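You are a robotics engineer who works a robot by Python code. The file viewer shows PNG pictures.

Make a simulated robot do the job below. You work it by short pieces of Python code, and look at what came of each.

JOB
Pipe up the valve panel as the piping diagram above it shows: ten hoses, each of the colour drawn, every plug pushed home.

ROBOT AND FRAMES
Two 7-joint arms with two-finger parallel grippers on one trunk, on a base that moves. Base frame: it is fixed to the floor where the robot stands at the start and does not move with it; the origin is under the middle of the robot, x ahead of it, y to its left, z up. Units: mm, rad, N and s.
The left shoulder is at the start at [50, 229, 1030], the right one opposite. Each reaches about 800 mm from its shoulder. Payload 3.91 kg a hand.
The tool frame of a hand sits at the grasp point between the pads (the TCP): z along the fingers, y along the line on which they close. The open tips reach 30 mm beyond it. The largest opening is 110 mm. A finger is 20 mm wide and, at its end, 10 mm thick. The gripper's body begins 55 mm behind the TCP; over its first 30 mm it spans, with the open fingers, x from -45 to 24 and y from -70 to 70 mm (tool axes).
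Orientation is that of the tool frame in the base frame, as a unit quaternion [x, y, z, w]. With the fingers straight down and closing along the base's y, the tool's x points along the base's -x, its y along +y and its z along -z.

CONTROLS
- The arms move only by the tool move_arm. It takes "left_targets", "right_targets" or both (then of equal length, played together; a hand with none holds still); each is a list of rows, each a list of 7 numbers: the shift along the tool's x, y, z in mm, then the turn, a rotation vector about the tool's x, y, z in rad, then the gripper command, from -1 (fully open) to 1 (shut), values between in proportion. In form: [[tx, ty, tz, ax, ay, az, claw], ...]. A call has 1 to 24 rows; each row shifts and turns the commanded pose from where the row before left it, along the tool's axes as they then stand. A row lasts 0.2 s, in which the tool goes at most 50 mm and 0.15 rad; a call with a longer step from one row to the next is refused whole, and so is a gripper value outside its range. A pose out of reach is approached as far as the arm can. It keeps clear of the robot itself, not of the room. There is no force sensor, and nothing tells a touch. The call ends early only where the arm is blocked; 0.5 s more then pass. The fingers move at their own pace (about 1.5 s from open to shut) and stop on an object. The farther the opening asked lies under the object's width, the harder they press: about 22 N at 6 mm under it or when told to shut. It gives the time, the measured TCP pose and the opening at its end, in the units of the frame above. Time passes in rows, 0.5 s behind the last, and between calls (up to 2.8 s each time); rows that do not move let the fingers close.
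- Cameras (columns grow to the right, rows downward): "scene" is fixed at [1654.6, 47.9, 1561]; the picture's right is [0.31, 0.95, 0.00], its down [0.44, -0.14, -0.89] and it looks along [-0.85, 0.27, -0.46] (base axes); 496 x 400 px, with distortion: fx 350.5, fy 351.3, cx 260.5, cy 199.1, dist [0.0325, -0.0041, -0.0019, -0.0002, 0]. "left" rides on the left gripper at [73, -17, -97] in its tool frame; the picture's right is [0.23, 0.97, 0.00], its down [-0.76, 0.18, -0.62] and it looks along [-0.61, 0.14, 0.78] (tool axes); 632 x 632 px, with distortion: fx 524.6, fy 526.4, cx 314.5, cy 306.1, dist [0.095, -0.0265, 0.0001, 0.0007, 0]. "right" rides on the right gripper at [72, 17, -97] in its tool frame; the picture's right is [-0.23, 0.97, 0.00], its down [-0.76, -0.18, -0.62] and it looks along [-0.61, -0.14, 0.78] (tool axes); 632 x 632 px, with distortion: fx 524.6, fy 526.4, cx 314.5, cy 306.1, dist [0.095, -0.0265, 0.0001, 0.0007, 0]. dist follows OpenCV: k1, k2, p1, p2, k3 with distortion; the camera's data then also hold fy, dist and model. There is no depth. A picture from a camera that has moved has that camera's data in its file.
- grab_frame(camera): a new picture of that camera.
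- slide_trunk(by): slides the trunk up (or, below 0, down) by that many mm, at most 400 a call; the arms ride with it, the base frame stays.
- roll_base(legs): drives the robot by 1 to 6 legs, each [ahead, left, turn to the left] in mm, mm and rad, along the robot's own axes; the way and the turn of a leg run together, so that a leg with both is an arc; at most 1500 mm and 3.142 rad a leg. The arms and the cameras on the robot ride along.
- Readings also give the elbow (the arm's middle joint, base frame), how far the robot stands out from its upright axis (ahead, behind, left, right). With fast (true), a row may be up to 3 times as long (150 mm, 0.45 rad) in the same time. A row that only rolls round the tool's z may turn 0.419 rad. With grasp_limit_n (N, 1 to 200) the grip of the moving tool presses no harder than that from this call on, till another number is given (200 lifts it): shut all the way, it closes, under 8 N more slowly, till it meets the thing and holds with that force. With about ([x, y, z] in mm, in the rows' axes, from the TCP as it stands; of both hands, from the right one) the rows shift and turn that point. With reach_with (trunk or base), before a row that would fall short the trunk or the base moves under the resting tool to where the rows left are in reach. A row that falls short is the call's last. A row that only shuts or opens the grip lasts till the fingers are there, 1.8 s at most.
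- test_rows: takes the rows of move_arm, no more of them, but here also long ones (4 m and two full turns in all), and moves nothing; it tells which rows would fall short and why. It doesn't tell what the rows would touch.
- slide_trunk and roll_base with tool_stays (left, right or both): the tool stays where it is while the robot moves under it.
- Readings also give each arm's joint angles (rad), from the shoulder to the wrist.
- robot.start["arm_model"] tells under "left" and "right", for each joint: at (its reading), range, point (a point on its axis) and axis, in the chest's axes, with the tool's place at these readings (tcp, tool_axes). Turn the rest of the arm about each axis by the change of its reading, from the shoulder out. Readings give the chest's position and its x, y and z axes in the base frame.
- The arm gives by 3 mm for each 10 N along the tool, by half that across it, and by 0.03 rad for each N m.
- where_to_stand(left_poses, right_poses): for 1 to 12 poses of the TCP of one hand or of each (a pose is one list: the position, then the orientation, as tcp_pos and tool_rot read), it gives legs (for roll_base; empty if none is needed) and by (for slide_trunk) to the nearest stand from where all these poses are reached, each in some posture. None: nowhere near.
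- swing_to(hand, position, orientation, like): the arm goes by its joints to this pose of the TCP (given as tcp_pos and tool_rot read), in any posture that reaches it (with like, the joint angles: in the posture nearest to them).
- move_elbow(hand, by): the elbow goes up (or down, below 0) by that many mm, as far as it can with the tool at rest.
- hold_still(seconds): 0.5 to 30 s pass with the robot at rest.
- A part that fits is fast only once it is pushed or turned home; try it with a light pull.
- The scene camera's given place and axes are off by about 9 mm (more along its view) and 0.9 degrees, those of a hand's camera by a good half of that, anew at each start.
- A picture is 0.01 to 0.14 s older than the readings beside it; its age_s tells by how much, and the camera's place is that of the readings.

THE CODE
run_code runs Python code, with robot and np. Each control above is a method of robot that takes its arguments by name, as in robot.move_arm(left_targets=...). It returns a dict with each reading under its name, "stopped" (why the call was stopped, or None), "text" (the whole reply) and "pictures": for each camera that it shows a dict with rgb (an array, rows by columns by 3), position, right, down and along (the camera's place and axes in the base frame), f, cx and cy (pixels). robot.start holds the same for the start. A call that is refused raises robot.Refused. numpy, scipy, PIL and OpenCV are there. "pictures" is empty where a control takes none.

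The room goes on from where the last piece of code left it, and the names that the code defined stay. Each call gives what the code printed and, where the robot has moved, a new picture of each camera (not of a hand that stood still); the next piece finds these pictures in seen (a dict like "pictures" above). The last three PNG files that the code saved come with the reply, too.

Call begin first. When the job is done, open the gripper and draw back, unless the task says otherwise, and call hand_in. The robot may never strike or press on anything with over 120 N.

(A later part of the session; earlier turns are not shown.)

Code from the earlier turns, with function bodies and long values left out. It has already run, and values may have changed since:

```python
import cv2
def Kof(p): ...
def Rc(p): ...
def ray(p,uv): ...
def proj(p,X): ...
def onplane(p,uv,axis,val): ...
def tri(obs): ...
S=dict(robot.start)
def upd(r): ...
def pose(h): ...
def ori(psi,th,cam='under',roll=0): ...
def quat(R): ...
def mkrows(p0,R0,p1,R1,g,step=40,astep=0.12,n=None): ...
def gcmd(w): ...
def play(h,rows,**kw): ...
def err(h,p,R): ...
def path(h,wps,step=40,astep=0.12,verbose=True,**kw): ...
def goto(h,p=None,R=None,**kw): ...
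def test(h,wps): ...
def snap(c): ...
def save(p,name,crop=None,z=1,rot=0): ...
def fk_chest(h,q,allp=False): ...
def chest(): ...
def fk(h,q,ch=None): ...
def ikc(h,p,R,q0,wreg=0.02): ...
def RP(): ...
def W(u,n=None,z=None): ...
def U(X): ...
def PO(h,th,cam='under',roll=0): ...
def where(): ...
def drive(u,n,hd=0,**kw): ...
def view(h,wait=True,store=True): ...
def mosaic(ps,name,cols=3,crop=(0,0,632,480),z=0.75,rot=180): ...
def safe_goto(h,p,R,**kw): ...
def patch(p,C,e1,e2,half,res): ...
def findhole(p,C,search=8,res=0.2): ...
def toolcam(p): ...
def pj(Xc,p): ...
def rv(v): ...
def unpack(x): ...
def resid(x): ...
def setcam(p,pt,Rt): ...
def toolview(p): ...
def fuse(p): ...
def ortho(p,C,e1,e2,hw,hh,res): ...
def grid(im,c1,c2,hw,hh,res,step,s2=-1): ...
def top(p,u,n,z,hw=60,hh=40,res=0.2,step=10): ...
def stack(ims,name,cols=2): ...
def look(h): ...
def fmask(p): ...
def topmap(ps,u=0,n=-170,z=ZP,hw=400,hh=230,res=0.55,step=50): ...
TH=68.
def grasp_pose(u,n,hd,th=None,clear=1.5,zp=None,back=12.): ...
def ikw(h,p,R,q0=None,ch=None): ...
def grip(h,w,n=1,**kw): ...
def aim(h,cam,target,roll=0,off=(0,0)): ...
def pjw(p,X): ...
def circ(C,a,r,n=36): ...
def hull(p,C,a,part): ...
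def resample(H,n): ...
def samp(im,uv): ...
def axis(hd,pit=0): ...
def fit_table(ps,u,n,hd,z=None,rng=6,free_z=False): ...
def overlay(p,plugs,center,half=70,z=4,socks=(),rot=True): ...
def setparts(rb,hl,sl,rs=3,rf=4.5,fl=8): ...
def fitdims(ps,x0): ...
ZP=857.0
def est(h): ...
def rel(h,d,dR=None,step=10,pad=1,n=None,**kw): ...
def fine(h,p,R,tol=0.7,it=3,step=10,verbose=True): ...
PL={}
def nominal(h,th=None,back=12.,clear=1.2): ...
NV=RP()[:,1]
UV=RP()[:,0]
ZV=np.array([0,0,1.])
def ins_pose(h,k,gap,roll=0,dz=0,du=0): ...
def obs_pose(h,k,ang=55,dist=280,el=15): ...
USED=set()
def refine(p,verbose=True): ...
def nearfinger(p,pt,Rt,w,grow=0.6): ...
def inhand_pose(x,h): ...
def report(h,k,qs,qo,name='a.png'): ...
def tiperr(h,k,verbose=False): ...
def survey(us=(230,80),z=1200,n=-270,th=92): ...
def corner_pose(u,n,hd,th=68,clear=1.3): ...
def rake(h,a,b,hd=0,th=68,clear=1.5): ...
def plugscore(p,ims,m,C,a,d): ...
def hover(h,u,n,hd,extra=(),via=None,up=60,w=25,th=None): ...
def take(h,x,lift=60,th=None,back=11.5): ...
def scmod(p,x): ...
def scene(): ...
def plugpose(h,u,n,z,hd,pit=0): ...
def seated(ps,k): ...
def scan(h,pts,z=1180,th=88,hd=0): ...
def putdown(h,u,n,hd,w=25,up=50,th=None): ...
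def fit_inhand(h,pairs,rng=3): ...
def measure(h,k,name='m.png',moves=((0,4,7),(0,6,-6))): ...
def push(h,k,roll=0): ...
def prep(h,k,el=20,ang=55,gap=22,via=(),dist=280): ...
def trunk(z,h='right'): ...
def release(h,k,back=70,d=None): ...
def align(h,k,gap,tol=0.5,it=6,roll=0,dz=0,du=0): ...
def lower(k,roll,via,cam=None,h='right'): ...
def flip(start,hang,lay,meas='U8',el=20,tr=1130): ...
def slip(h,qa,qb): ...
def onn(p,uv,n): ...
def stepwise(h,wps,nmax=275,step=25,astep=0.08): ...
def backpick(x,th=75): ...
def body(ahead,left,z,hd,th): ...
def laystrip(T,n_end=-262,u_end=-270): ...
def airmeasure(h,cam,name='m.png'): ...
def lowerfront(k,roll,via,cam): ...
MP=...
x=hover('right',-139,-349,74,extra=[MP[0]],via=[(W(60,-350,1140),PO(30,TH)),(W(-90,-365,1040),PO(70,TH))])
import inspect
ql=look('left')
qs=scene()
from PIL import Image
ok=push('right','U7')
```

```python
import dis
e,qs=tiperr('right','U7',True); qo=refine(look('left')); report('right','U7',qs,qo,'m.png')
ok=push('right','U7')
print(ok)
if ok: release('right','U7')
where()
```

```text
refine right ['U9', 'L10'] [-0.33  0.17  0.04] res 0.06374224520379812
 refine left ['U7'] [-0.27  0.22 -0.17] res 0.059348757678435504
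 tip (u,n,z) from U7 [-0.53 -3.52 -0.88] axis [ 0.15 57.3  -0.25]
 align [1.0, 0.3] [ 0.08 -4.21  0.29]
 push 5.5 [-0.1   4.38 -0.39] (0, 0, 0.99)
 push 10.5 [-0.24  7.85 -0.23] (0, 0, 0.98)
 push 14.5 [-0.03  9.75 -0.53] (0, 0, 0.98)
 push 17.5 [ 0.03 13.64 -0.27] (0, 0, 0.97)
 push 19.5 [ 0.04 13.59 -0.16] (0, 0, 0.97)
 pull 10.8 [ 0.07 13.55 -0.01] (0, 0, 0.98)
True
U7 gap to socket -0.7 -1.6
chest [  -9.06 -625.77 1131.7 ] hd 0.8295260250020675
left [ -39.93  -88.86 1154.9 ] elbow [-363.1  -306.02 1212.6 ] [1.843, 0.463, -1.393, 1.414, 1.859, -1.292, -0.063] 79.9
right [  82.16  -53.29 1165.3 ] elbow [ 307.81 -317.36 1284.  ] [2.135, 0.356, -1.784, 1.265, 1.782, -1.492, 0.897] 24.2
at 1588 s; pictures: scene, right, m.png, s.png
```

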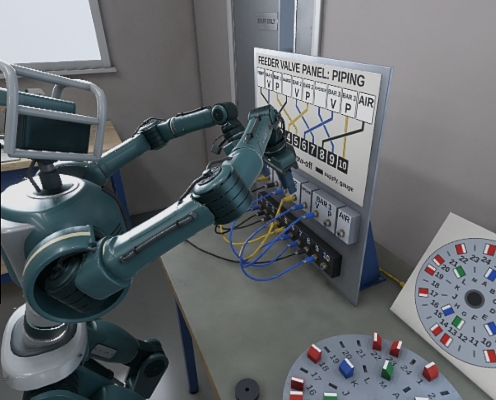

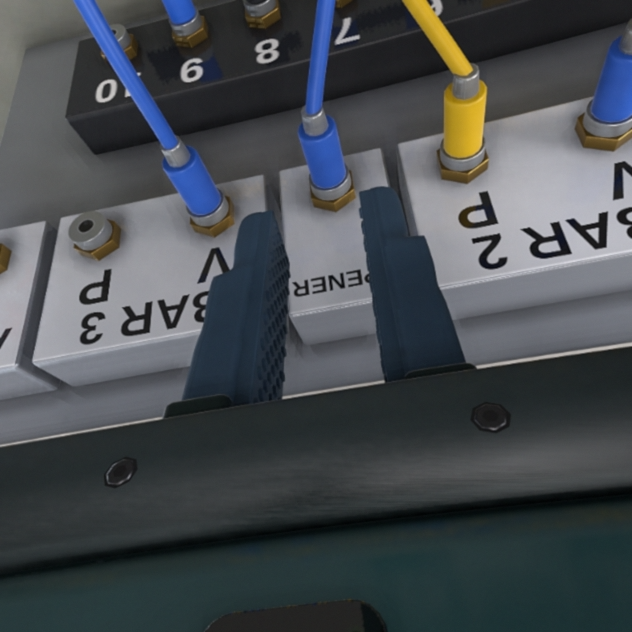

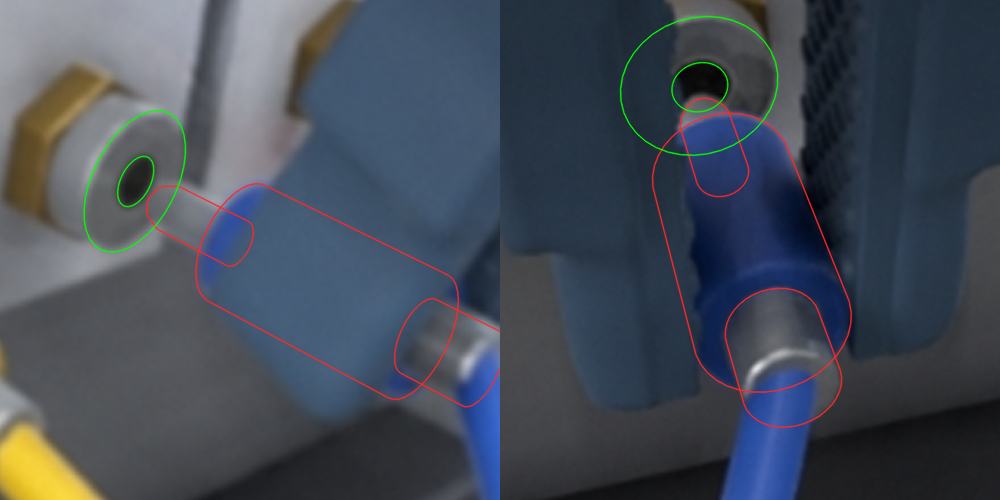

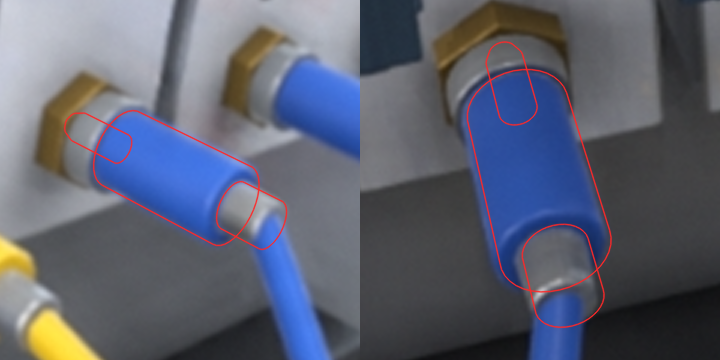

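```python
path('right',[(W(110,-130,1215),PO(0,70)),(W(170,-260,1200),PO(0,80))],verbose=False)
path('left',[(W(-110,-150,1210),PO(-40,60)),(W(-170,-260,1200),PO(0,80))],verbose=False)
drive(0,-720)
ps=scan('right',[(230,-270),(60,-270)],z=1180)
safe_goto('right',W(200,-330,1180),PO(0,80),verbose=False)
ps+=scan('left',[(-200,-270),(-60,-270)],z=1180)
save(topmap(ps,0,-190,hw=420,hh=230),'map.png') if False else None
im=topmap(ps,0,-190,hw=420,hh=230)
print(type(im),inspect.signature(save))
save(im,'map.png')
where()
```

```text
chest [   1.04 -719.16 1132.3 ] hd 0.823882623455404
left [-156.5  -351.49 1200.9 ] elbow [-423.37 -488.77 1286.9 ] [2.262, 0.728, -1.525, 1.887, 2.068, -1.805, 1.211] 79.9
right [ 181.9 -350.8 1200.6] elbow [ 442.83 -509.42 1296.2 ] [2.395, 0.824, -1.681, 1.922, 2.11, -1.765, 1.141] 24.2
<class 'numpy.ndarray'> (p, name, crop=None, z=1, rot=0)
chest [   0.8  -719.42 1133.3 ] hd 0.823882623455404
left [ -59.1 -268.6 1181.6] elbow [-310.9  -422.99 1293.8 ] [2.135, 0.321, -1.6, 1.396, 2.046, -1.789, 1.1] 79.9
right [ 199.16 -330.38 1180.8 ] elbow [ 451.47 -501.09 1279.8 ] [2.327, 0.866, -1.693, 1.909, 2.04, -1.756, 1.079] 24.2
at 1603 s; pictures: scene, right, left, map.png
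```

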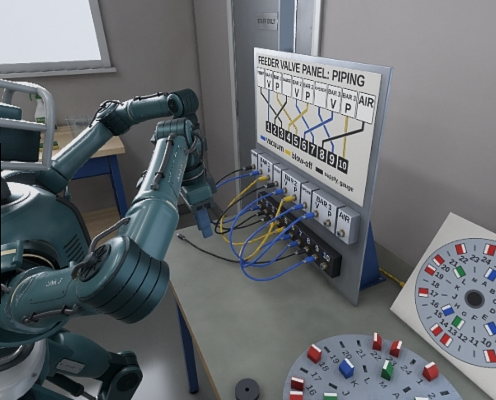

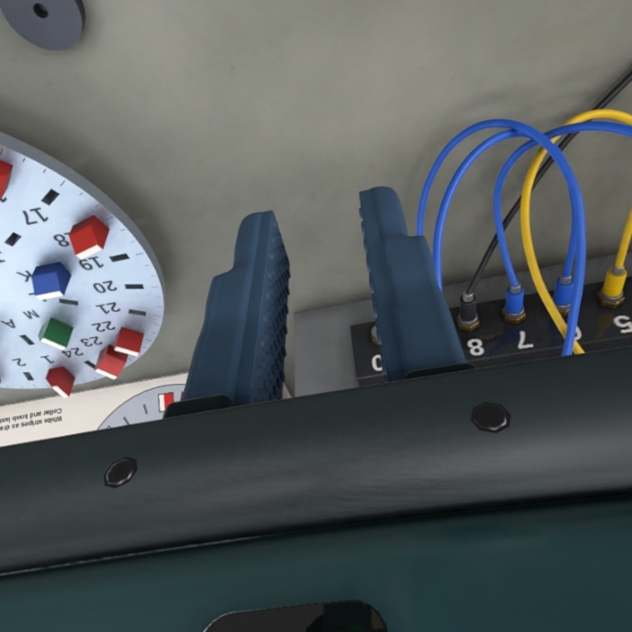

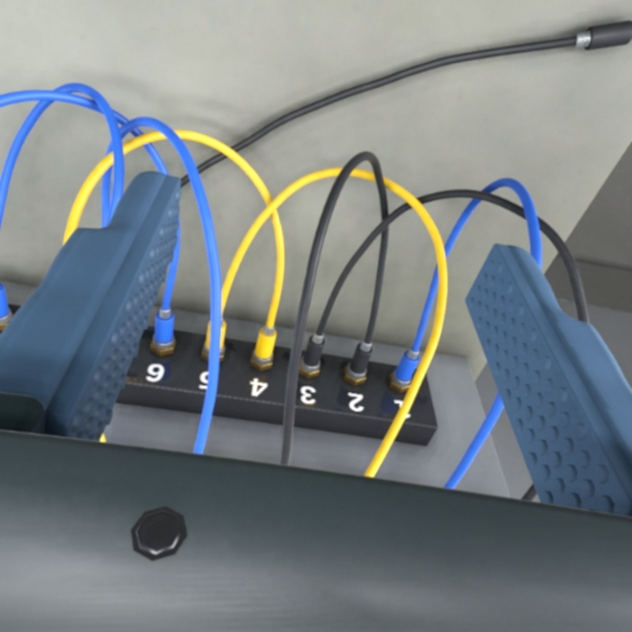

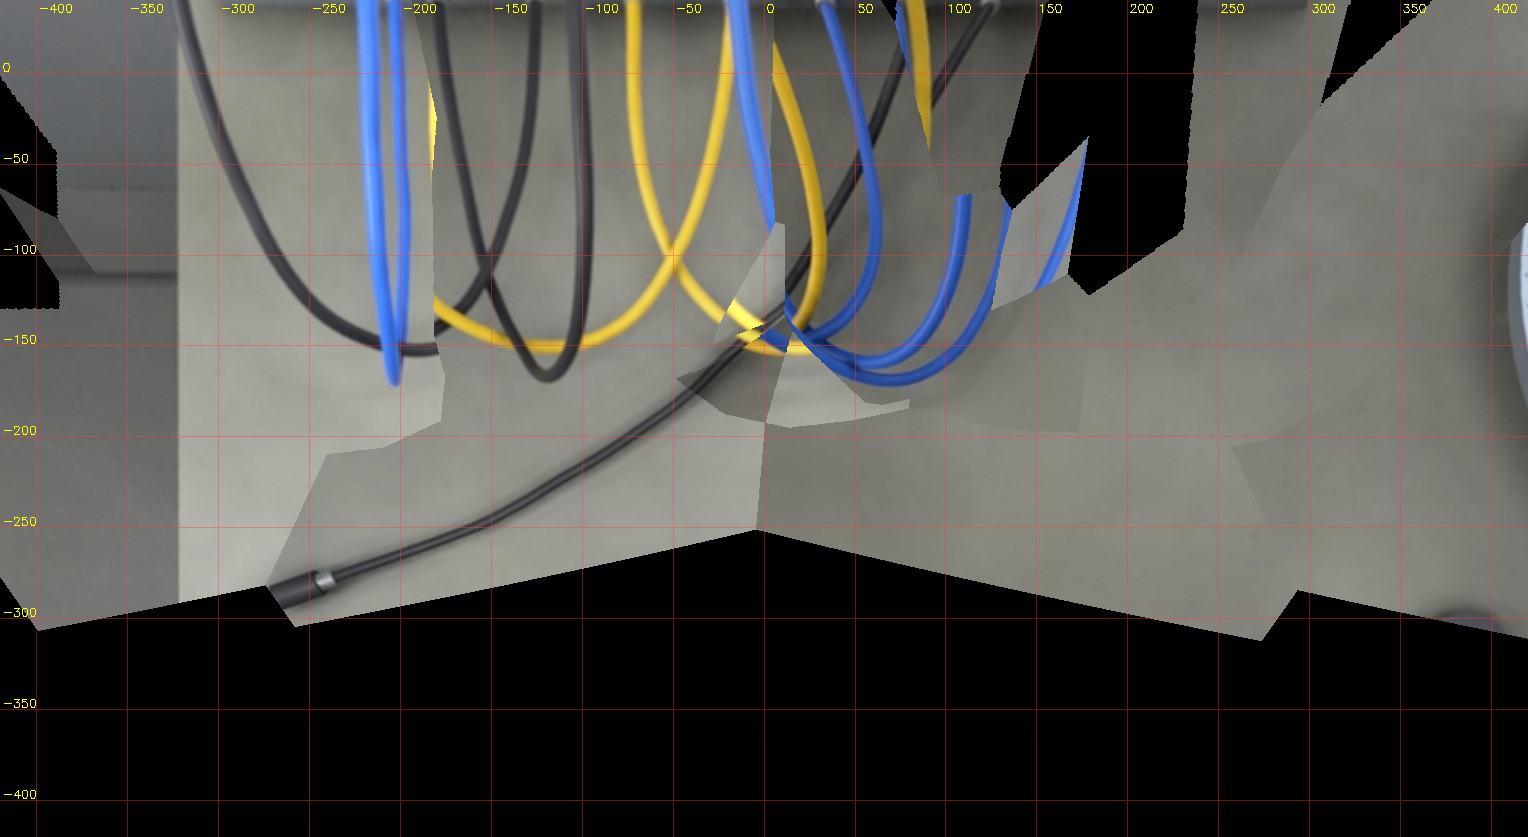

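```python
path('left',[(W(-150,-370,1170),PO(0,75))],verbose=False)
path('right',[(W(160,-370,1170),PO(0,75))],verbose=False)
drive(-780,-760,-90)
drive(-760,-230,-90)
drive(-710,-300,-75)
```

```text
chest [-780.75 -761.91 1132.8 ] hd -90.1350366159307
left [-429.12 -615.87 1167.7 ] elbow [-554.07 -328.39 1285.7 ] [2.283, 0.777, -1.569, 2.077, 2.011, -1.682, 1.316] 79.9
right [-433.49 -927.22 1169.6 ] elbow [ -571.97 -1206.48  1292.8 ] [2.379, 0.831, -1.665, 2.101, 2.04, -1.655, 1.288] 24.2
chest [-758.84 -229.33 1132.3 ] hd -90.42515227025007
left [-405.37  -84.5  1167.7 ] elbow [-525.15  201.13 1284.1 ] [2.283, 0.777, -1.569, 2.077, 2.011, -1.682, 1.316] 79.9
right [-410.68 -396.62 1168.9 ] elbow [-554.89 -678.1  1292.3 ] [2.379, 0.829, -1.665, 2.101, 2.04, -1.655, 1.288] 24.2
chest [-709.12 -298.71 1131.9 ] hd -75.02331532167328
left [-407.16  -65.38 1168.2 ] elbow [-601.94  177.11 1287.6 ] [2.283, 0.777, -1.567, 2.077, 2.011, -1.682, 1.316] 79.9
right [-329.84 -368.19 1169.5 ] elbow [-392.18 -672.15 1293.8 ] [2.379, 0.829, -1.665, 2.101, 2.04, -1.655, 1.288] 24.2
at 1623 s; pictures: scene, right, left
```

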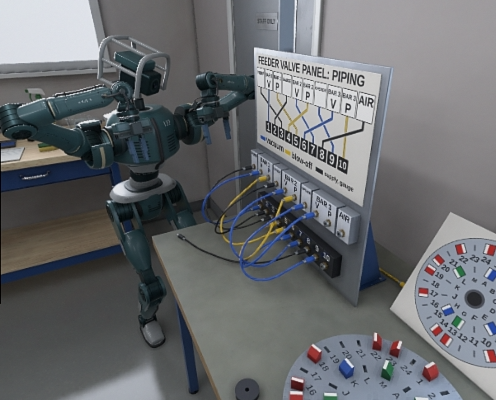

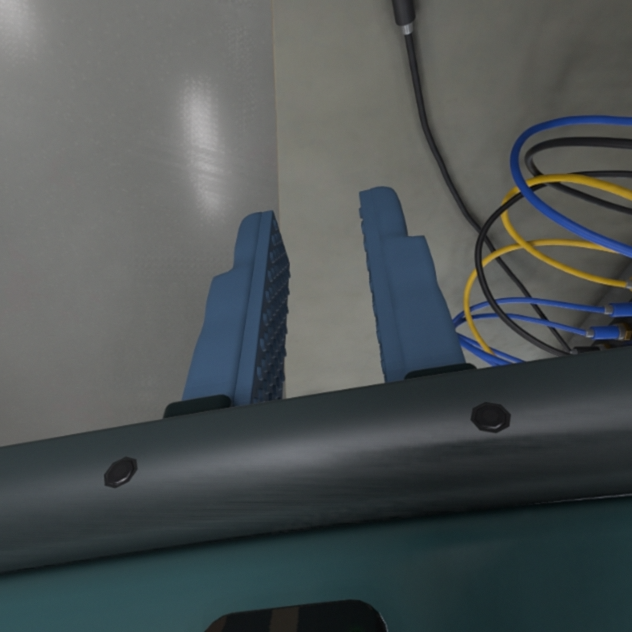

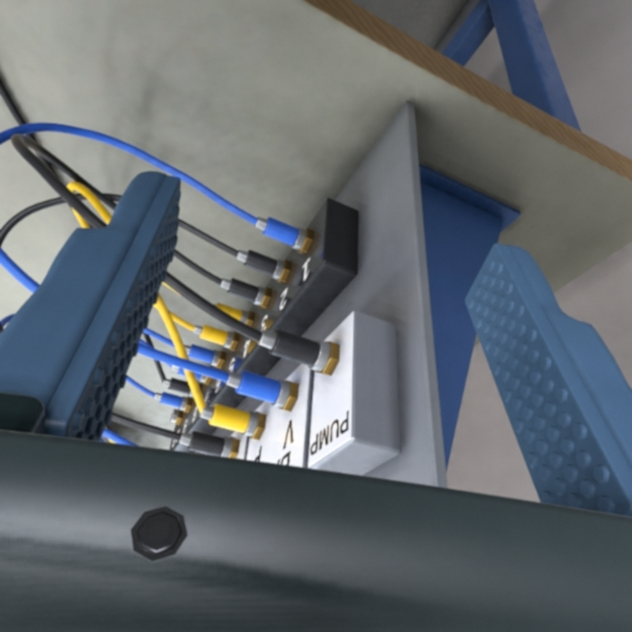

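```python
stepwise('left',[(W(-410,130,1100),PO(-75,75)),(W(-330,260,1040),PO(-88,80))])
qb=look('left'); x,sc=fit_table([qb],-181,222,89); print(x,sc)
save(top(qb,-200,210,ZP,hw=140,hh=110,res=0.3,step=20),'t.png')
where()
```

```text
at [-410.94  129.09 1099.1 ] elbow [-714.73  245.38 1183.4 ]
at [-328.59  259.57 1040.1 ] elbow [-659.68  237.54 1180.3 ]
[-181.82  220.6    89.45  857.      0.  ] 7.618224620819092
chest [-708.96 -297.72 1130.9 ] hd -75.00294470864299
left [-328.62  259.37 1040.6 ] elbow [-659.68  237.54 1180.3 ] [1.941, 1.147, -1.784, 1.41, 1.691, -1.541, 0.031] 79.9
right [-330.84 -366.2  1170.4 ] elbow [-393.28 -674.6  1293.4 ] [2.381, 0.829, -1.663, 2.098, 2.044, -1.658, 1.286] 24.2
at 1630 s; pictures: scene, left, t.png
```

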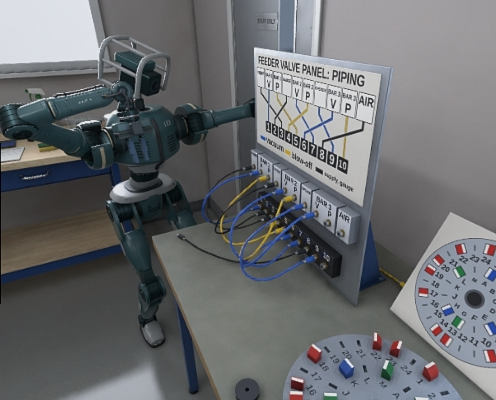

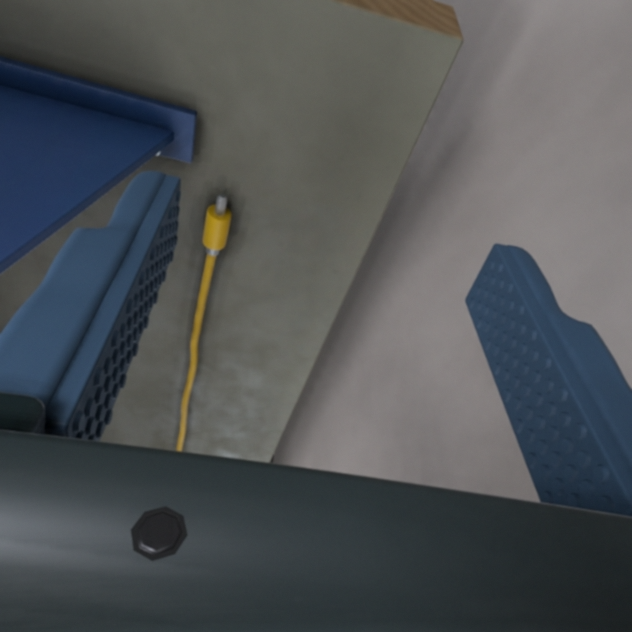

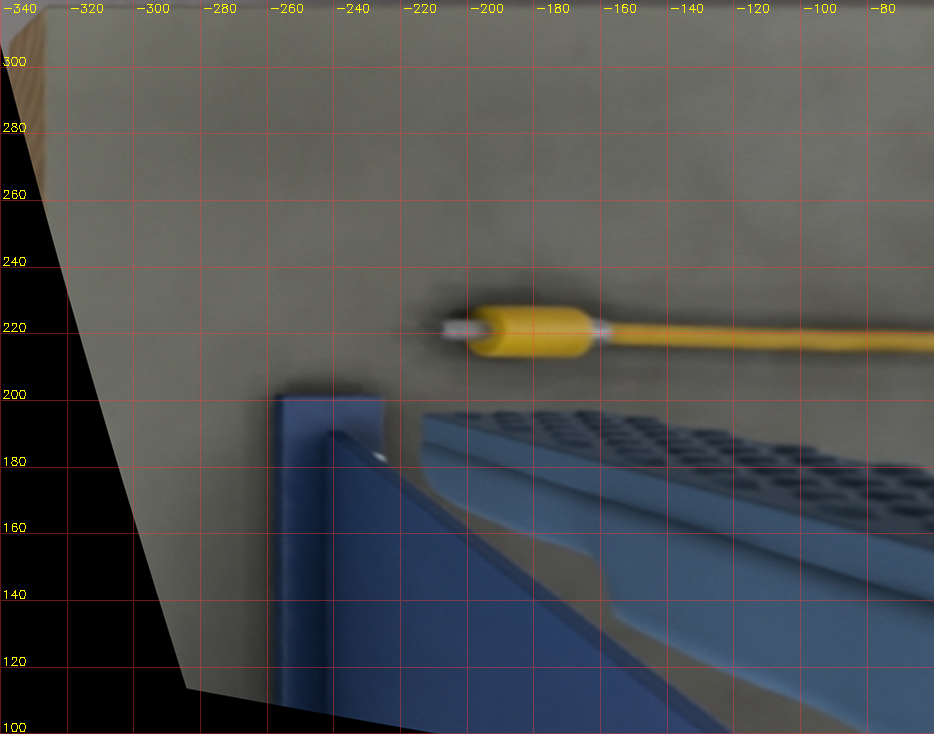

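```python
print(U(qb['position']))
for uv in [(173,133),(140,166),(70,220),(0,273)]:
    o,d=ray(qb,uv);o=U(o);d=d@RP()
    print([ (o+d*(u0-o[0])/d[0]).round() for u0 in (-243,-238)])
def hull(p,R):
    pts={'body':[(a,b,c) for a in(-45,24) for b in(-70,70) for c in(-85,-55)],'cam':[(73+a,-17+b,-97+c) for a in(-22,22) for b in(-24,24) for c in(-25,15)]}
    for k,v in pts.items(): print(k,np.array([U(p+R@np.array(t,float)) for t in v]).round().tolist())
for th in (75,86):
    pg,Rg=grasp_pose(x[0],x[1],x[2]-180,th=th,clear=1.2,back=8.5);print(th,U(pg));hull(pg,Rg)
```

```text
[-412.95  234.06 1115.38]
[array([-243.,  191.,  860.]), array([-238.,  190.,  852.])]
[array([-243.,  182.,  894.]), array([-238.,  181.,  887.])]
[array([-243.,  165.,  941.]), array([-238.,  163.,  936.])]
[array([-243.,  152.,  977.]), array([-238.,  150.,  973.])]
75 [-190.32  220.68  881.77]
body [[-170.0, 150.0, 976.0], [-162.0, 150.0, 947.0], [-168.0, 290.0, 976.0], [-160.0, 290.0, 947.0], [-236.0, 151.0, 958.0], [-228.0, 151.0, 929.0], [-235.0, 291.0, 958.0], [-227.0, 291.0, 929.0]]
cam [[-272.0, 180.0, 986.0], [-261.0, 180.0, 948.0], [-271.0, 228.0, 986.0], [-261.0, 228.0, 948.0], [-314.0, 181.0, 975.0], [-304.0, 181.0, 936.0], [-314.0, 229.0, 975.0], [-303.0, 229.0, 936.0]]
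86 [-190.32  220.68  880.82]
body [[-152.0, 150.0, 969.0], [-150.0, 150.0, 939.0], [-151.0, 290.0, 969.0], [-149.0, 290.0, 939.0], [-221.0, 151.0, 964.0], [-219.0, 151.0, 934.0], [-220.0, 291.0, 964.0], [-217.0, 291.0, 934.0]]
cam [[-250.0, 180.0, 999.0], [-247.0, 180.0, 959.0], [-250.0, 228.0, 999.0], [-247.0, 228.0, 959.0], [-294.0, 181.0, 996.0], [-291.0, 181.0, 956.0], [-294.0, 229.0, 996.0], [-291.0, 229.0, 956.0]]
at 1630 s; pictures: none, as the robot has not moved
```

```python
h='left';grip(h,24)
def ypose(x,th=84,roll=6):
    pg,Rg=grasp_pose(x[0],x[1],x[2]-180,th=th,clear=1.2,back=5.5)
    C=W(x[0],x[1],ZP);dR=rv(-UV*np.radians(roll))
    return C+dR@(pg-C)+ZV*2.2,dR@Rg
pg,Rg=ypose(x);print(U(pg),Rg[:,2]@RP());hull(pg,Rg)
t=test(h,[(pg+ZV*70+NV*25,Rg),(pg,Rg)]);print(t)
if 'every' in t:
    stepwise(h,[(pg+ZV*70+NV*25-UV*0,Rg)])
    q=look(h);x2,sc=fit_table([q],x[0],x[1],x[2],rng=4);print(x2,sc)
    stack([overlay(q,[(W(x2[0],x2[1],x2[3]),axis(x2[2]))],W(x2[0],x2[1],x2[3]),half=90,z=2.4)],'h.png')
where()
```

```text
[-187.32  223.17  883.14] [ 0.1  -0.1  -0.99]
body [[-152.0, 163.0, 979.0], [-149.0, 159.0, 950.0], [-151.0, 302.0, 965.0], [-148.0, 299.0, 935.0], [-221.0, 162.0, 972.0], [-218.0, 159.0, 942.0], [-219.0, 302.0, 957.0], [-216.0, 299.0, 928.0]]
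cam [[-251.0, 195.0, 1003.0], [-247.0, 191.0, 963.0], [-251.0, 243.0, 998.0], [-247.0, 239.0, 958.0], [-295.0, 195.0, 998.0], [-291.0, 191.0, 959.0], [-294.0, 243.0, 993.0], [-290.0, 239.0, 954.0]]
every row is in reach
at [-186.71  248.71  952.2 ] elbow [-468.57  119.01 1136.6 ]
Traceback (most recent call last):
  File "code27", line 33, in fit_table
    g=np.arange(-rng,rng+.1,2);c=[(f([u+a,n+b,hd/3]),a,b) for a in g for b in g];_,a,b=min(c);x[:2]+=[a,b]
                                   ~^^^^^^^^^^^^^^^^
  File "code27", line 31, in f
    y=np.r_[y,x[len(y):]];return -sum(plugscore(p,im,m,W(y[0],y[1],y[3]),axis(y[2]*3,y[4]*3),d) for p,im,m in zip(ps,ims,ms))/len(ps)
                                  ~~~^^^^^^^^^^^^^^^^^^^^^^^^^^^^^^^^^^^^^^^^^^^^^^^^^^^^^^^^^^^^^^^^^^^^^^^^^^^^^^^^^^^^^^^^
  File "code27", line 31, in <genexpr>
    y=np.r_[y,x[len(y):]];return -sum(plugscore(p,im,m,W(y[0],y[1],y[3]),axis(y[2]*3,y[4]*3),d) for p,im,m in zip(ps,ims,ms))/len(ps)
                                      ~~~~~~~~~^^^^^^^^^^^^^^^^^^^^^^^^^^^^^^^^^^^^^^^^^^^^^^^^
  File "code39", line 5, in plugscore
    P_,N=resample(hull(p,C,a,part),n);g=np.linalg.norm(samp(ims,P_+N*d)-samp(ims,P_-N*d),axis=1)
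                  ~~~~^^^^^^^^^^^^
TypeError: hull() takes 2 positional arguments but 4 were given
at 1634 s; pictures: scene, left
```

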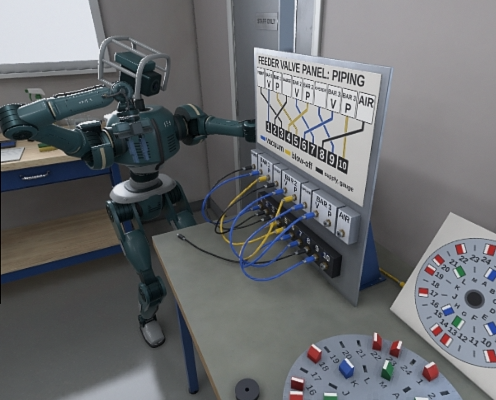

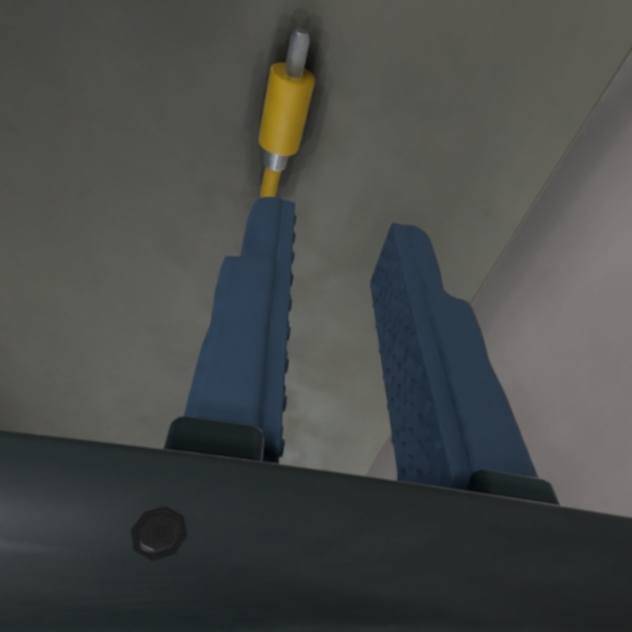

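```python
import linecache,ast
handbox=hull
found=[]
for i in range(1,120):
    L=linecache.getlines('code%d'%i)
    s=''.join(L)
    if 'def hull(' in s:
        for nd in ast.parse(s).body:
            if isinstance(nd,ast.FunctionDef) and nd.name=='hull': found.append((i,ast.get_source_segment(s,nd)))
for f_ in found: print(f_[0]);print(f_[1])
old=[f_ for f_ in found if 'part' in f_[1].split('\n')[0]]
exec(old[-1][1],globals())
q=look('left');x2,sc=fit_table([q],x[0],x[1],x[2],rng=4);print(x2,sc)
stack([overlay(q,[(W(x2[0],x2[1],x2[3]),axis(x2[2]))],W(x2[0],x2[1],x2[3]),half=90,z=2.4)],'h.png')
where()
```

```text
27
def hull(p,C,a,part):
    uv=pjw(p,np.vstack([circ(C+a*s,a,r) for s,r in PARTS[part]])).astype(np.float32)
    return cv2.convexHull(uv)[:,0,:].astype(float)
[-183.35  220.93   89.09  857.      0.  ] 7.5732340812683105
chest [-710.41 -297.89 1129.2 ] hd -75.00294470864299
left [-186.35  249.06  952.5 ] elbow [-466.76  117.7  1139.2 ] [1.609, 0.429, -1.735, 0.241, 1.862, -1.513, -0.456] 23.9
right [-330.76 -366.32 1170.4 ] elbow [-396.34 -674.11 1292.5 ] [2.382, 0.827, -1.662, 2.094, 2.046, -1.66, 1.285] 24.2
at 1635 s; pictures: scene, h.png
```

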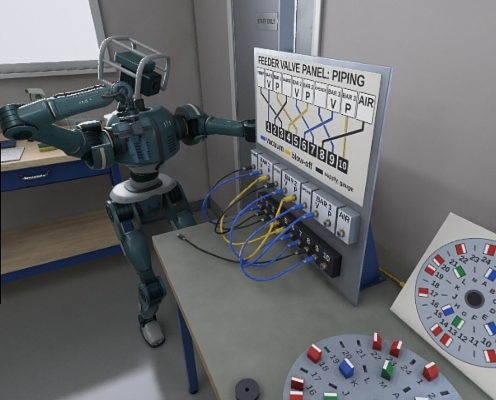

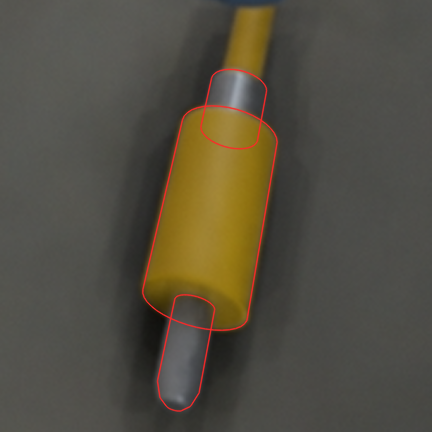

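```python
h='left'
trunk(1040,'left');where()
q=look(h);x2,sc=fit_table([q],x2[0],x2[1],x2[2],rng=4);print(x2,sc)
pg,Rg=ypose(x2)
t=test(h,[(pg+ZV*22+NV*2,Rg),(pg,Rg)]);print(t)
if 'every' in t:
    fine(h,pg+ZV*22+NV*2,Rg,it=2,step=10);
    fine(h,pg,Rg,it=2,step=5)
    q=look(h);pt,Rt=q['tool'];print(' at grasp',(pt-pg)@RP())
    c=Rt.T@(W(x2[0],x2[1],x2[3])-pt);print(c);c[1]=0;a=Rt.T@axis(x2[2]-180,0);a[1]=0;PL[h]=(c,a/np.linalg.norm(a))
    save(q,'a.png')
    grip(h,0);upd(robot.hold_still(seconds=0.5));w0=S[h+'_width']
    rel(h,ZV*60+NV*25,step=12)
    print(w0,S[h+'_width'])
where()
```

```text
chest [-708.66 -298.98 1101.6 ] hd -75.00294470864299
left [-186.87  248.33  952.4 ] elbow [-462.65  107.93 1121.3 ] [1.651, 0.386, -1.738, 0.152, 1.861, -1.576, -0.499] 23.9
right [-330.17 -367.73 1138.2 ] elbow [-396.24 -675.95 1261.3 ] [2.377, 0.831, -1.663, 2.101, 2.04, -1.655, 1.288] 24.2
[-183.76  220.25   89.17  857.      0.  ] 7.371168613433838
every row is in reach
  fine left [-0.29  1.1  -0.91] [ 0.21 -0.25  0.26]
  fine left [ 0.84  0.01 -0.38] [-0.09  0.41 -0.14]
  fine left [-0.38 -0.82  1.27] [-0.36 -0.02  0.17]
  fine left [0.88 0.37 0.31] [ 0.31  0.11 -0.35]
 at grasp [1.19 0.72 0.27]
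[-1.6  -0.59 26.91]
13.1 13.1
chest [-709.77 -297.69 1100.2 ] hd -75.00294470864299
left [-191.13  248.92  943.  ] elbow [-471.67  123.66 1119.7 ] [1.642, 0.45, -1.696, 0.278, 1.813, -1.557, -0.449] 13.1
right [-330.37 -367.7  1138.  ] elbow [-396.24 -675.95 1261.3 ] [2.379, 0.829, -1.663, 2.1, 2.042, -1.656, 1.288] 24.2
at 1645 s; pictures: scene, right, left, a.png
```

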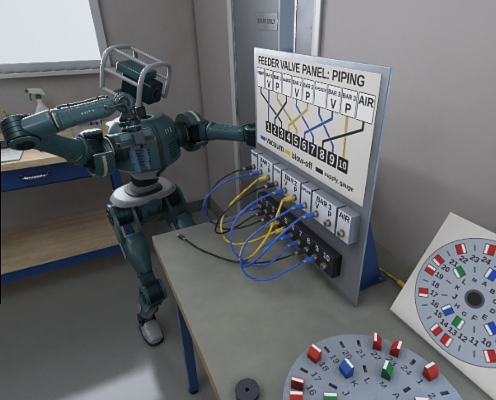

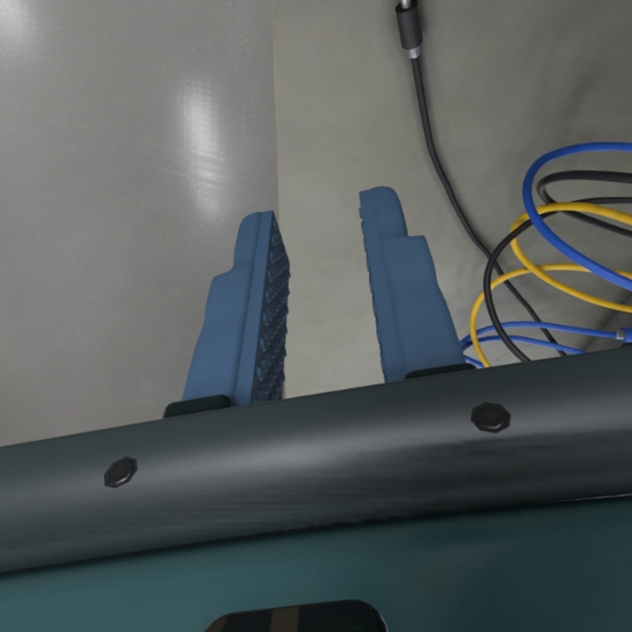

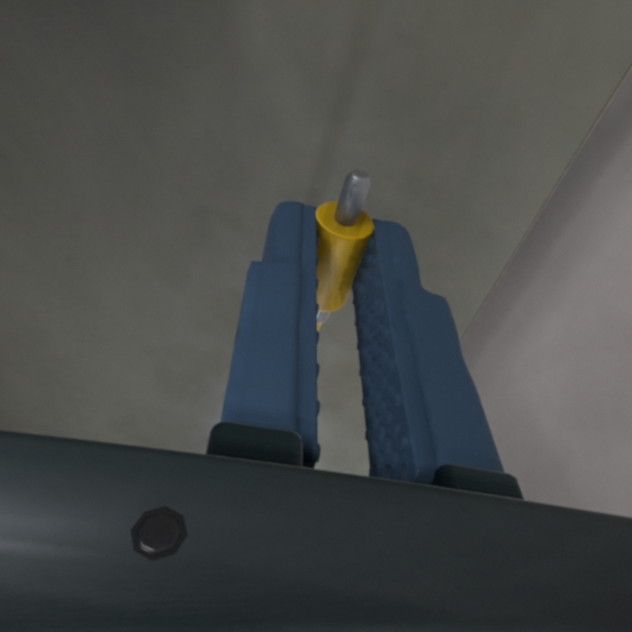

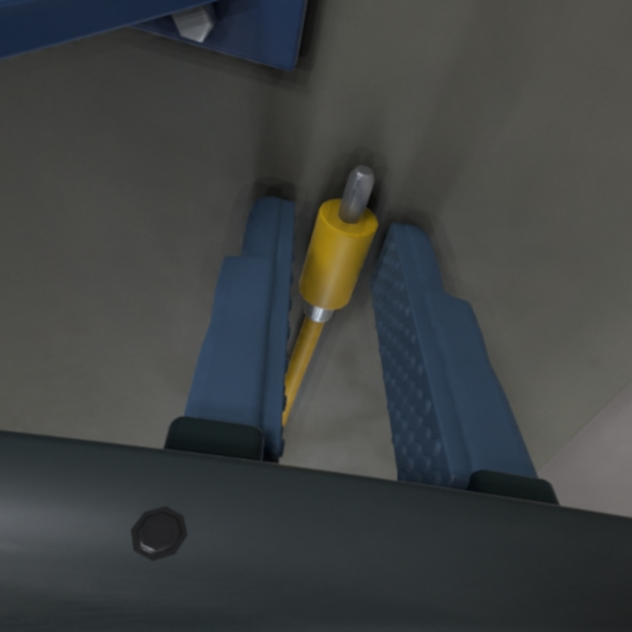

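```python
ok=stepwise('left',[(W(-215,265,1010),PO(-90,82)),(W(-245,270,1080),PO(-90,78))],step=15)
if ok:
    trunk(1275,'left');where()
    ok=stepwise('left',[(W(-255,262,1250),PO(-90,76)),(W(-260,255,1400),PO(-90,74))],step=15)
upd(robot.hold_still(seconds=2));where()
```

```text
at [-214.49  265.54 1009.5 ] elbow [-525.01  172.44 1162.8 ]
at [-244.71  267.86 1080.7 ] elbow [-563.86  190.34 1190.9 ]
chest [-709.93 -298.07 1272.9 ] hd -75.00294470864299
left [-243.71  269.02 1080.4 ] elbow [-576.51  212.43 1294.4 ] [1.702, 0.888, -1.843, 1.045, 1.747, -1.26, -0.131] 13.0
right [-329.67 -367.1  1308.7 ] elbow [-396.23 -676.56 1434.2 ] [2.379, 0.829, -1.665, 2.101, 2.04, -1.655, 1.288] 24.2
at [-255.08  261.33 1250.5 ] elbow [-586.32  202.46 1357.5 ]
at [-257.77  254.67 1399.5 ] elbow [-543.21  141.14 1426.4 ]
chest [-708.97 -297.11 1274.3 ] hd -75.00294470864299
left [-257.9   254.49 1399.5 ] elbow [-543.21  141.14 1426.4 ] [2.178, 0.569, -1.724, 0.468, 1.744, -1.841, -0.346] 13.0
right [-329.95 -366.96 1310.6 ] elbow [-396.79 -671.81 1433.  ] [2.377, 0.831, -1.667, 2.105, 2.037, -1.651, 1.29] 24.2
at 1660 s; pictures: scene, right, left
```

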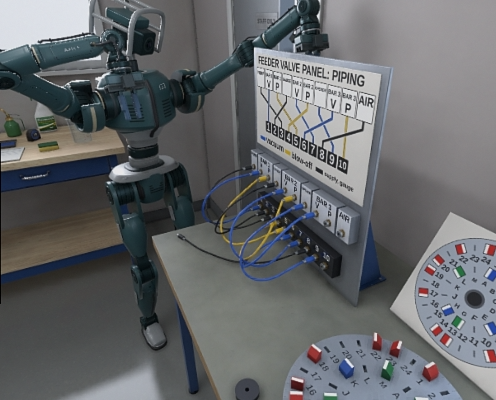

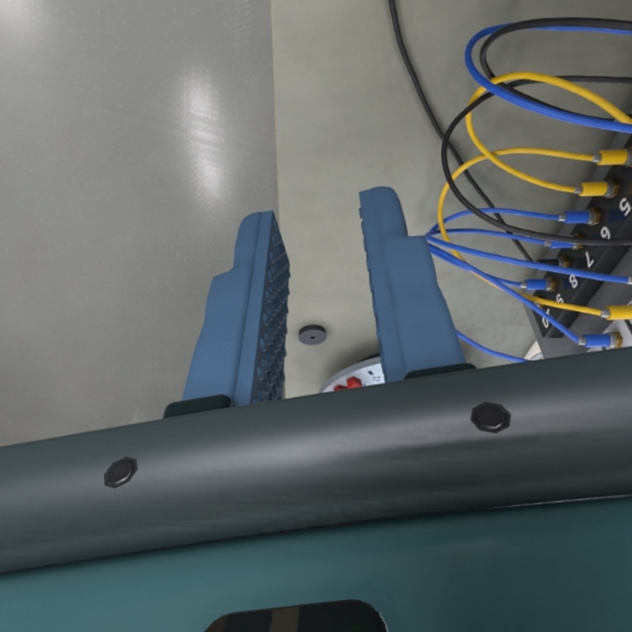

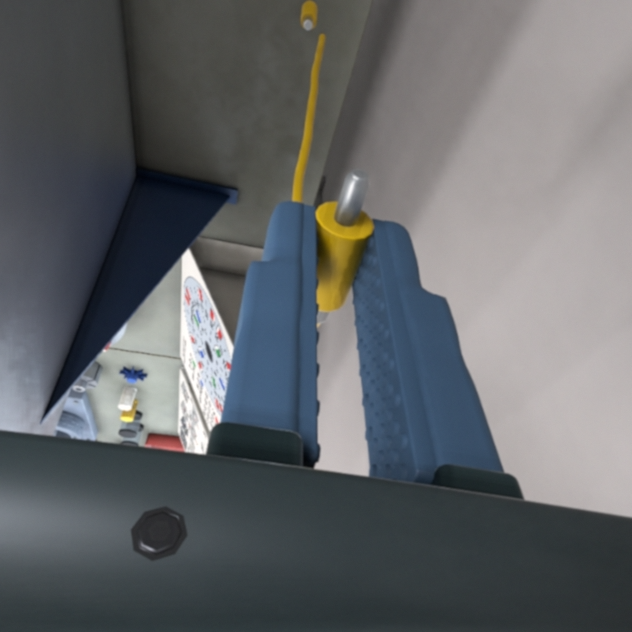

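```python
q1=look('left')
goto('left',W(-275,255,1395),PO(-90,80),step=8,astep=0.04)
upd(robot.hold_still(seconds=2))
q2=look('left')
upd(robot.hold_still(seconds=0.7))
q3=look('left')
im=np.hstack([cv2.resize(q['rgb'][0:160,240:400],None,fx=3,fy=3,interpolation=cv2.INTER_CUBIC) for q in (q1,q2,q3)])
Image.fromarray(im).save('a.png')
```

```text
left at [432.6, 619.4, 1394.9] err [-1.63  1.21 -0.1 ] [-0.12 -0.37  0.41] w 13.1
at 1672 s; pictures: scene, left, a.png
```

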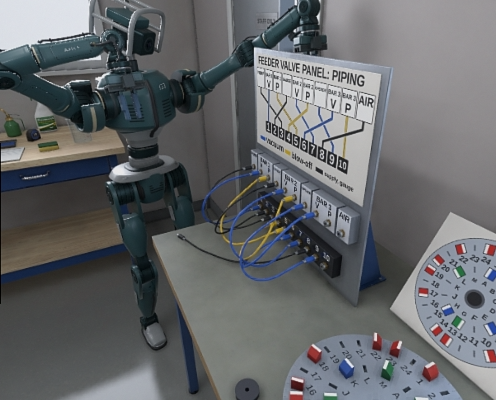

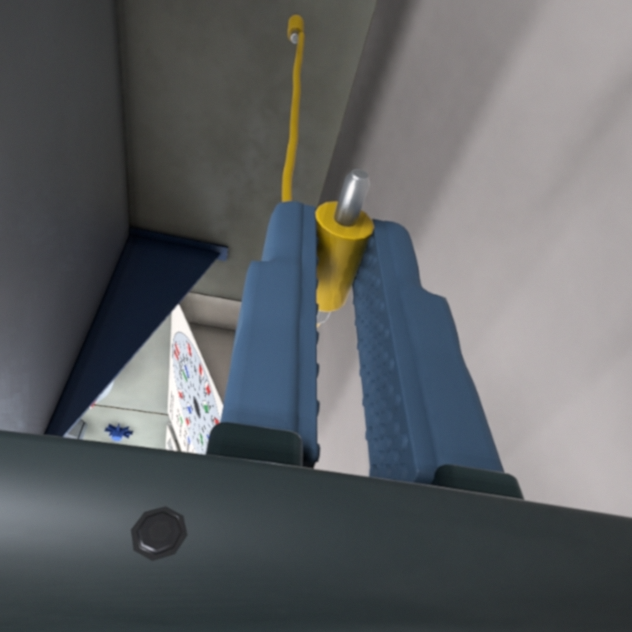

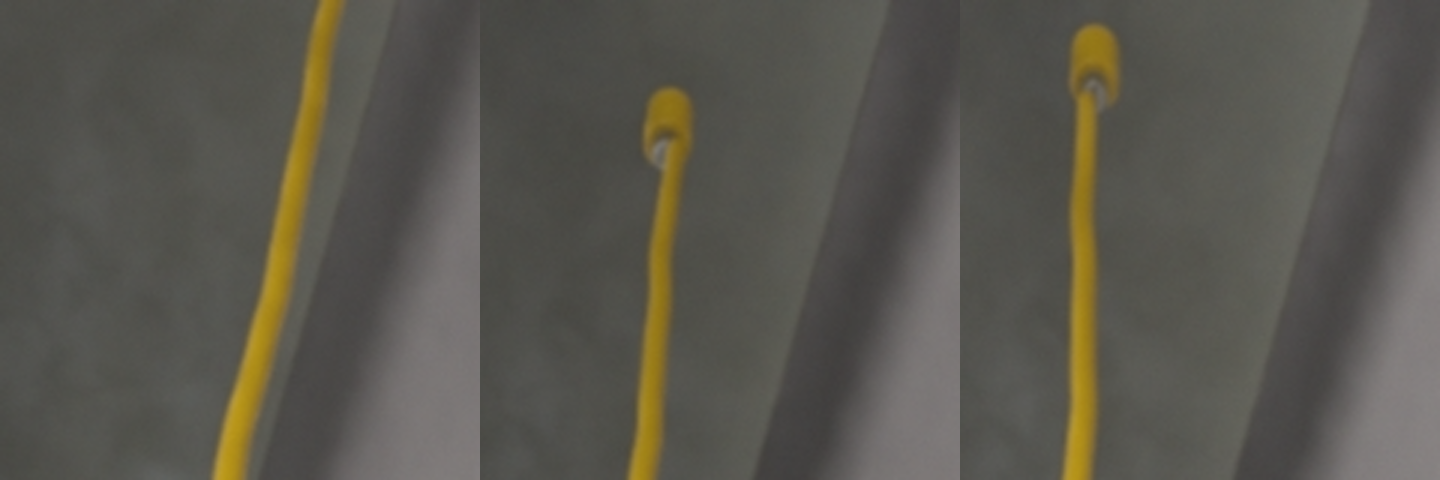

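```python
goto('left',W(-260,258,1400),PO(-90,74),step=8,astep=0.04,verbose=False)
drive(-970,-300,-75)
ok=stepwise('left',[body(400,200,1400,-10,74)])
print(ok)
if ok:
    drive(-850,-950,0)
    drive(30,-950,0)
    safe_goto('right',*body(330,-300,1300,0,70),verbose=False)
    drive(30,-760,0)
```

```text
chest [-972.32 -299.74 1274.7 ] hd -75.24670634780203
left [-520.92  253.32 1399.6 ] elbow [-803.71  139.26 1427.9 ] [2.178, 0.572, -1.705, 0.464, 1.724, -1.852, -0.353] 13.1
right [-593.11 -369.62 1309.8 ] elbow [-659.3  -675.49 1432.3 ] [2.377, 0.831, -1.667, 2.105, 2.037, -1.651, 1.29] 24.2
at [-636.98   -2.4  1399.7 ] elbow [-875.07  175.45 1441.5 ]
True
chest [-850.46 -942.23 1272.5 ] hd 0.4046936712656901
left [-1053.46  -544.87  1400.7 ] elbow [-1286.26  -732.9   1439.8 ] [2.368, 0.791, -1.56, 1.712, 2.03, -1.852, 0.841] 13.1
right [-688.24 -593.46 1309.6 ] elbow [-408.85 -731.76 1437.1 ] [2.377, 0.831, -1.667, 2.103, 2.039, -1.653, 1.29] 24.2
chest [  18.48 -949.04 1273.9 ] hd 0.41694430894602874
left [-184.05 -551.25 1400.7 ] elbow [-419.73 -743.98 1437.8 ] [2.368, 0.791, -1.56, 1.712, 2.03, -1.852, 0.841] 13.0
right [ 181.79 -600.34 1308.9 ] elbow [ 462.92 -740.44 1433.  ] [2.377, 0.831, -1.667, 2.103, 2.039, -1.653, 1.29] 24.2
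chest [  30.53 -760.66 1275.2 ] hd 0.24833179618740076
left [-172.37 -363.32 1401.5 ] elbow [-405.06 -550.66 1442.3 ] [2.368, 0.791, -1.56, 1.712, 2.03, -1.85, 0.841] 13.0
right [ 328.53 -429.77 1301.2 ] elbow [ 553.04 -641.69 1344.1 ] [2.377, 1.316, -1.618, 2.222, 1.908, -1.812, 0.942] 24.2
at 1707 s; pictures: scene, right, left
```

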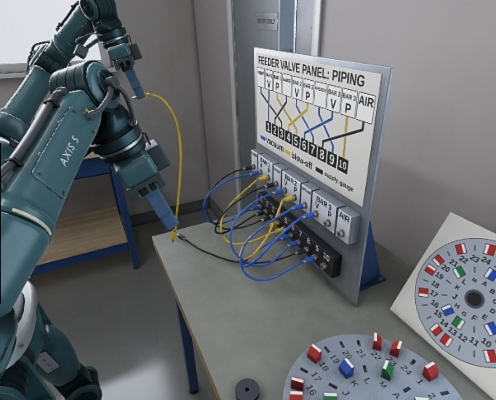

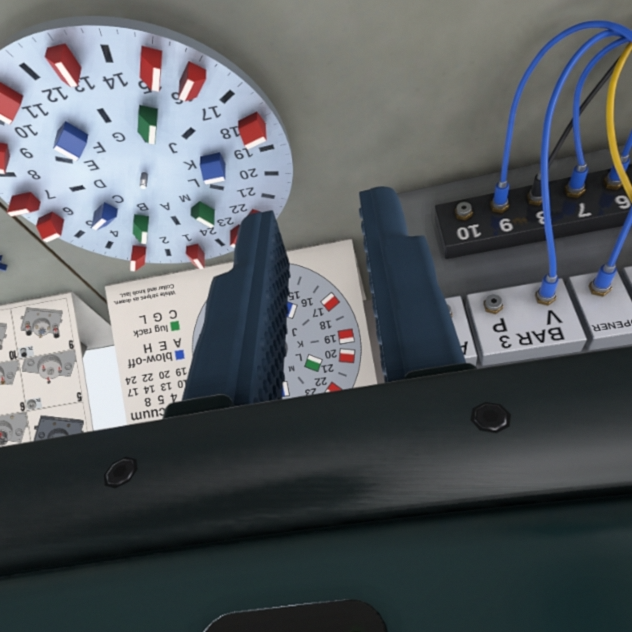

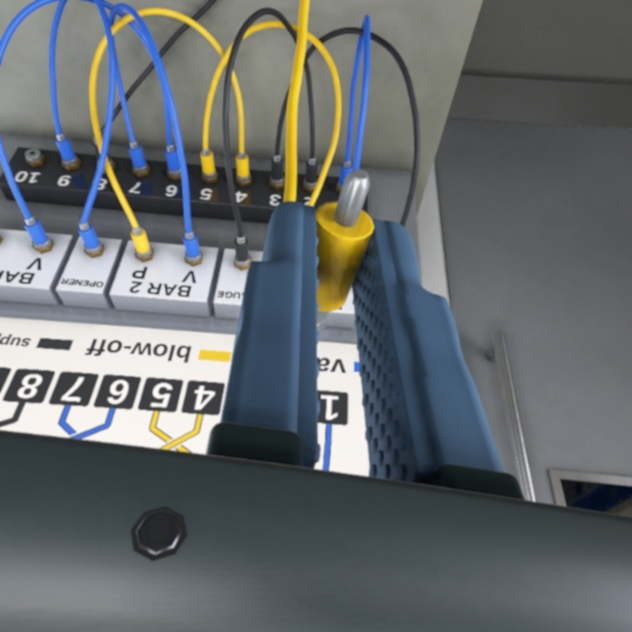

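```python
safe_goto('right',W(380,-430,1200),PO(10,75),verbose=False)
wp=[(W(-120,-375,1400),PO(-55,74)),(W(-20,-335,1400),PO(-80,74)),(W(110,-280,1400),PO(-90,74))]
t=test('left',wp);print(t)
if 'every' in t:
    path('left',wp,step=10,astep=0.05)
    safe_goto('right',W(330,-430,1130),PO(25,75),verbose=False)
    upd(robot.hold_still(seconds=8))
    qr=look('right');qs=scene();save(qr,'a.png');save(qs,'b.png',z=2)
where()
```

```text
every row is in reach
left at [900.9, 152.5, 1398.9] err [ 1.63  1.42 -1.1 ] [0.43 0.12 0.08] w 13.0
Traceback (most recent call last):
  File "code128", line 8, in <module>
    qr=look('right');qs=scene();save(qr,'a.png');save(qs,'b.png',z=2)
                        ~~~~~^^
  File "code42", line 8, in scene
    def scene(): return scmod(snap('scene'),SCX)
                        ~~~~~^^^^^^^^^^^^^^^^^^^
  File "code42", line 6, in scmod
    q=dict(p);q['position']=sc['position']+x[:3];q['right'],q['down'],q['along']=(rv(x[3:]/1000)@Rc(sc)).T;return q
                            ~~^^^^^^^^^^^^
IndexError: invalid index to scalar variable.
at 1735 s; pictures: scene, right, left
```

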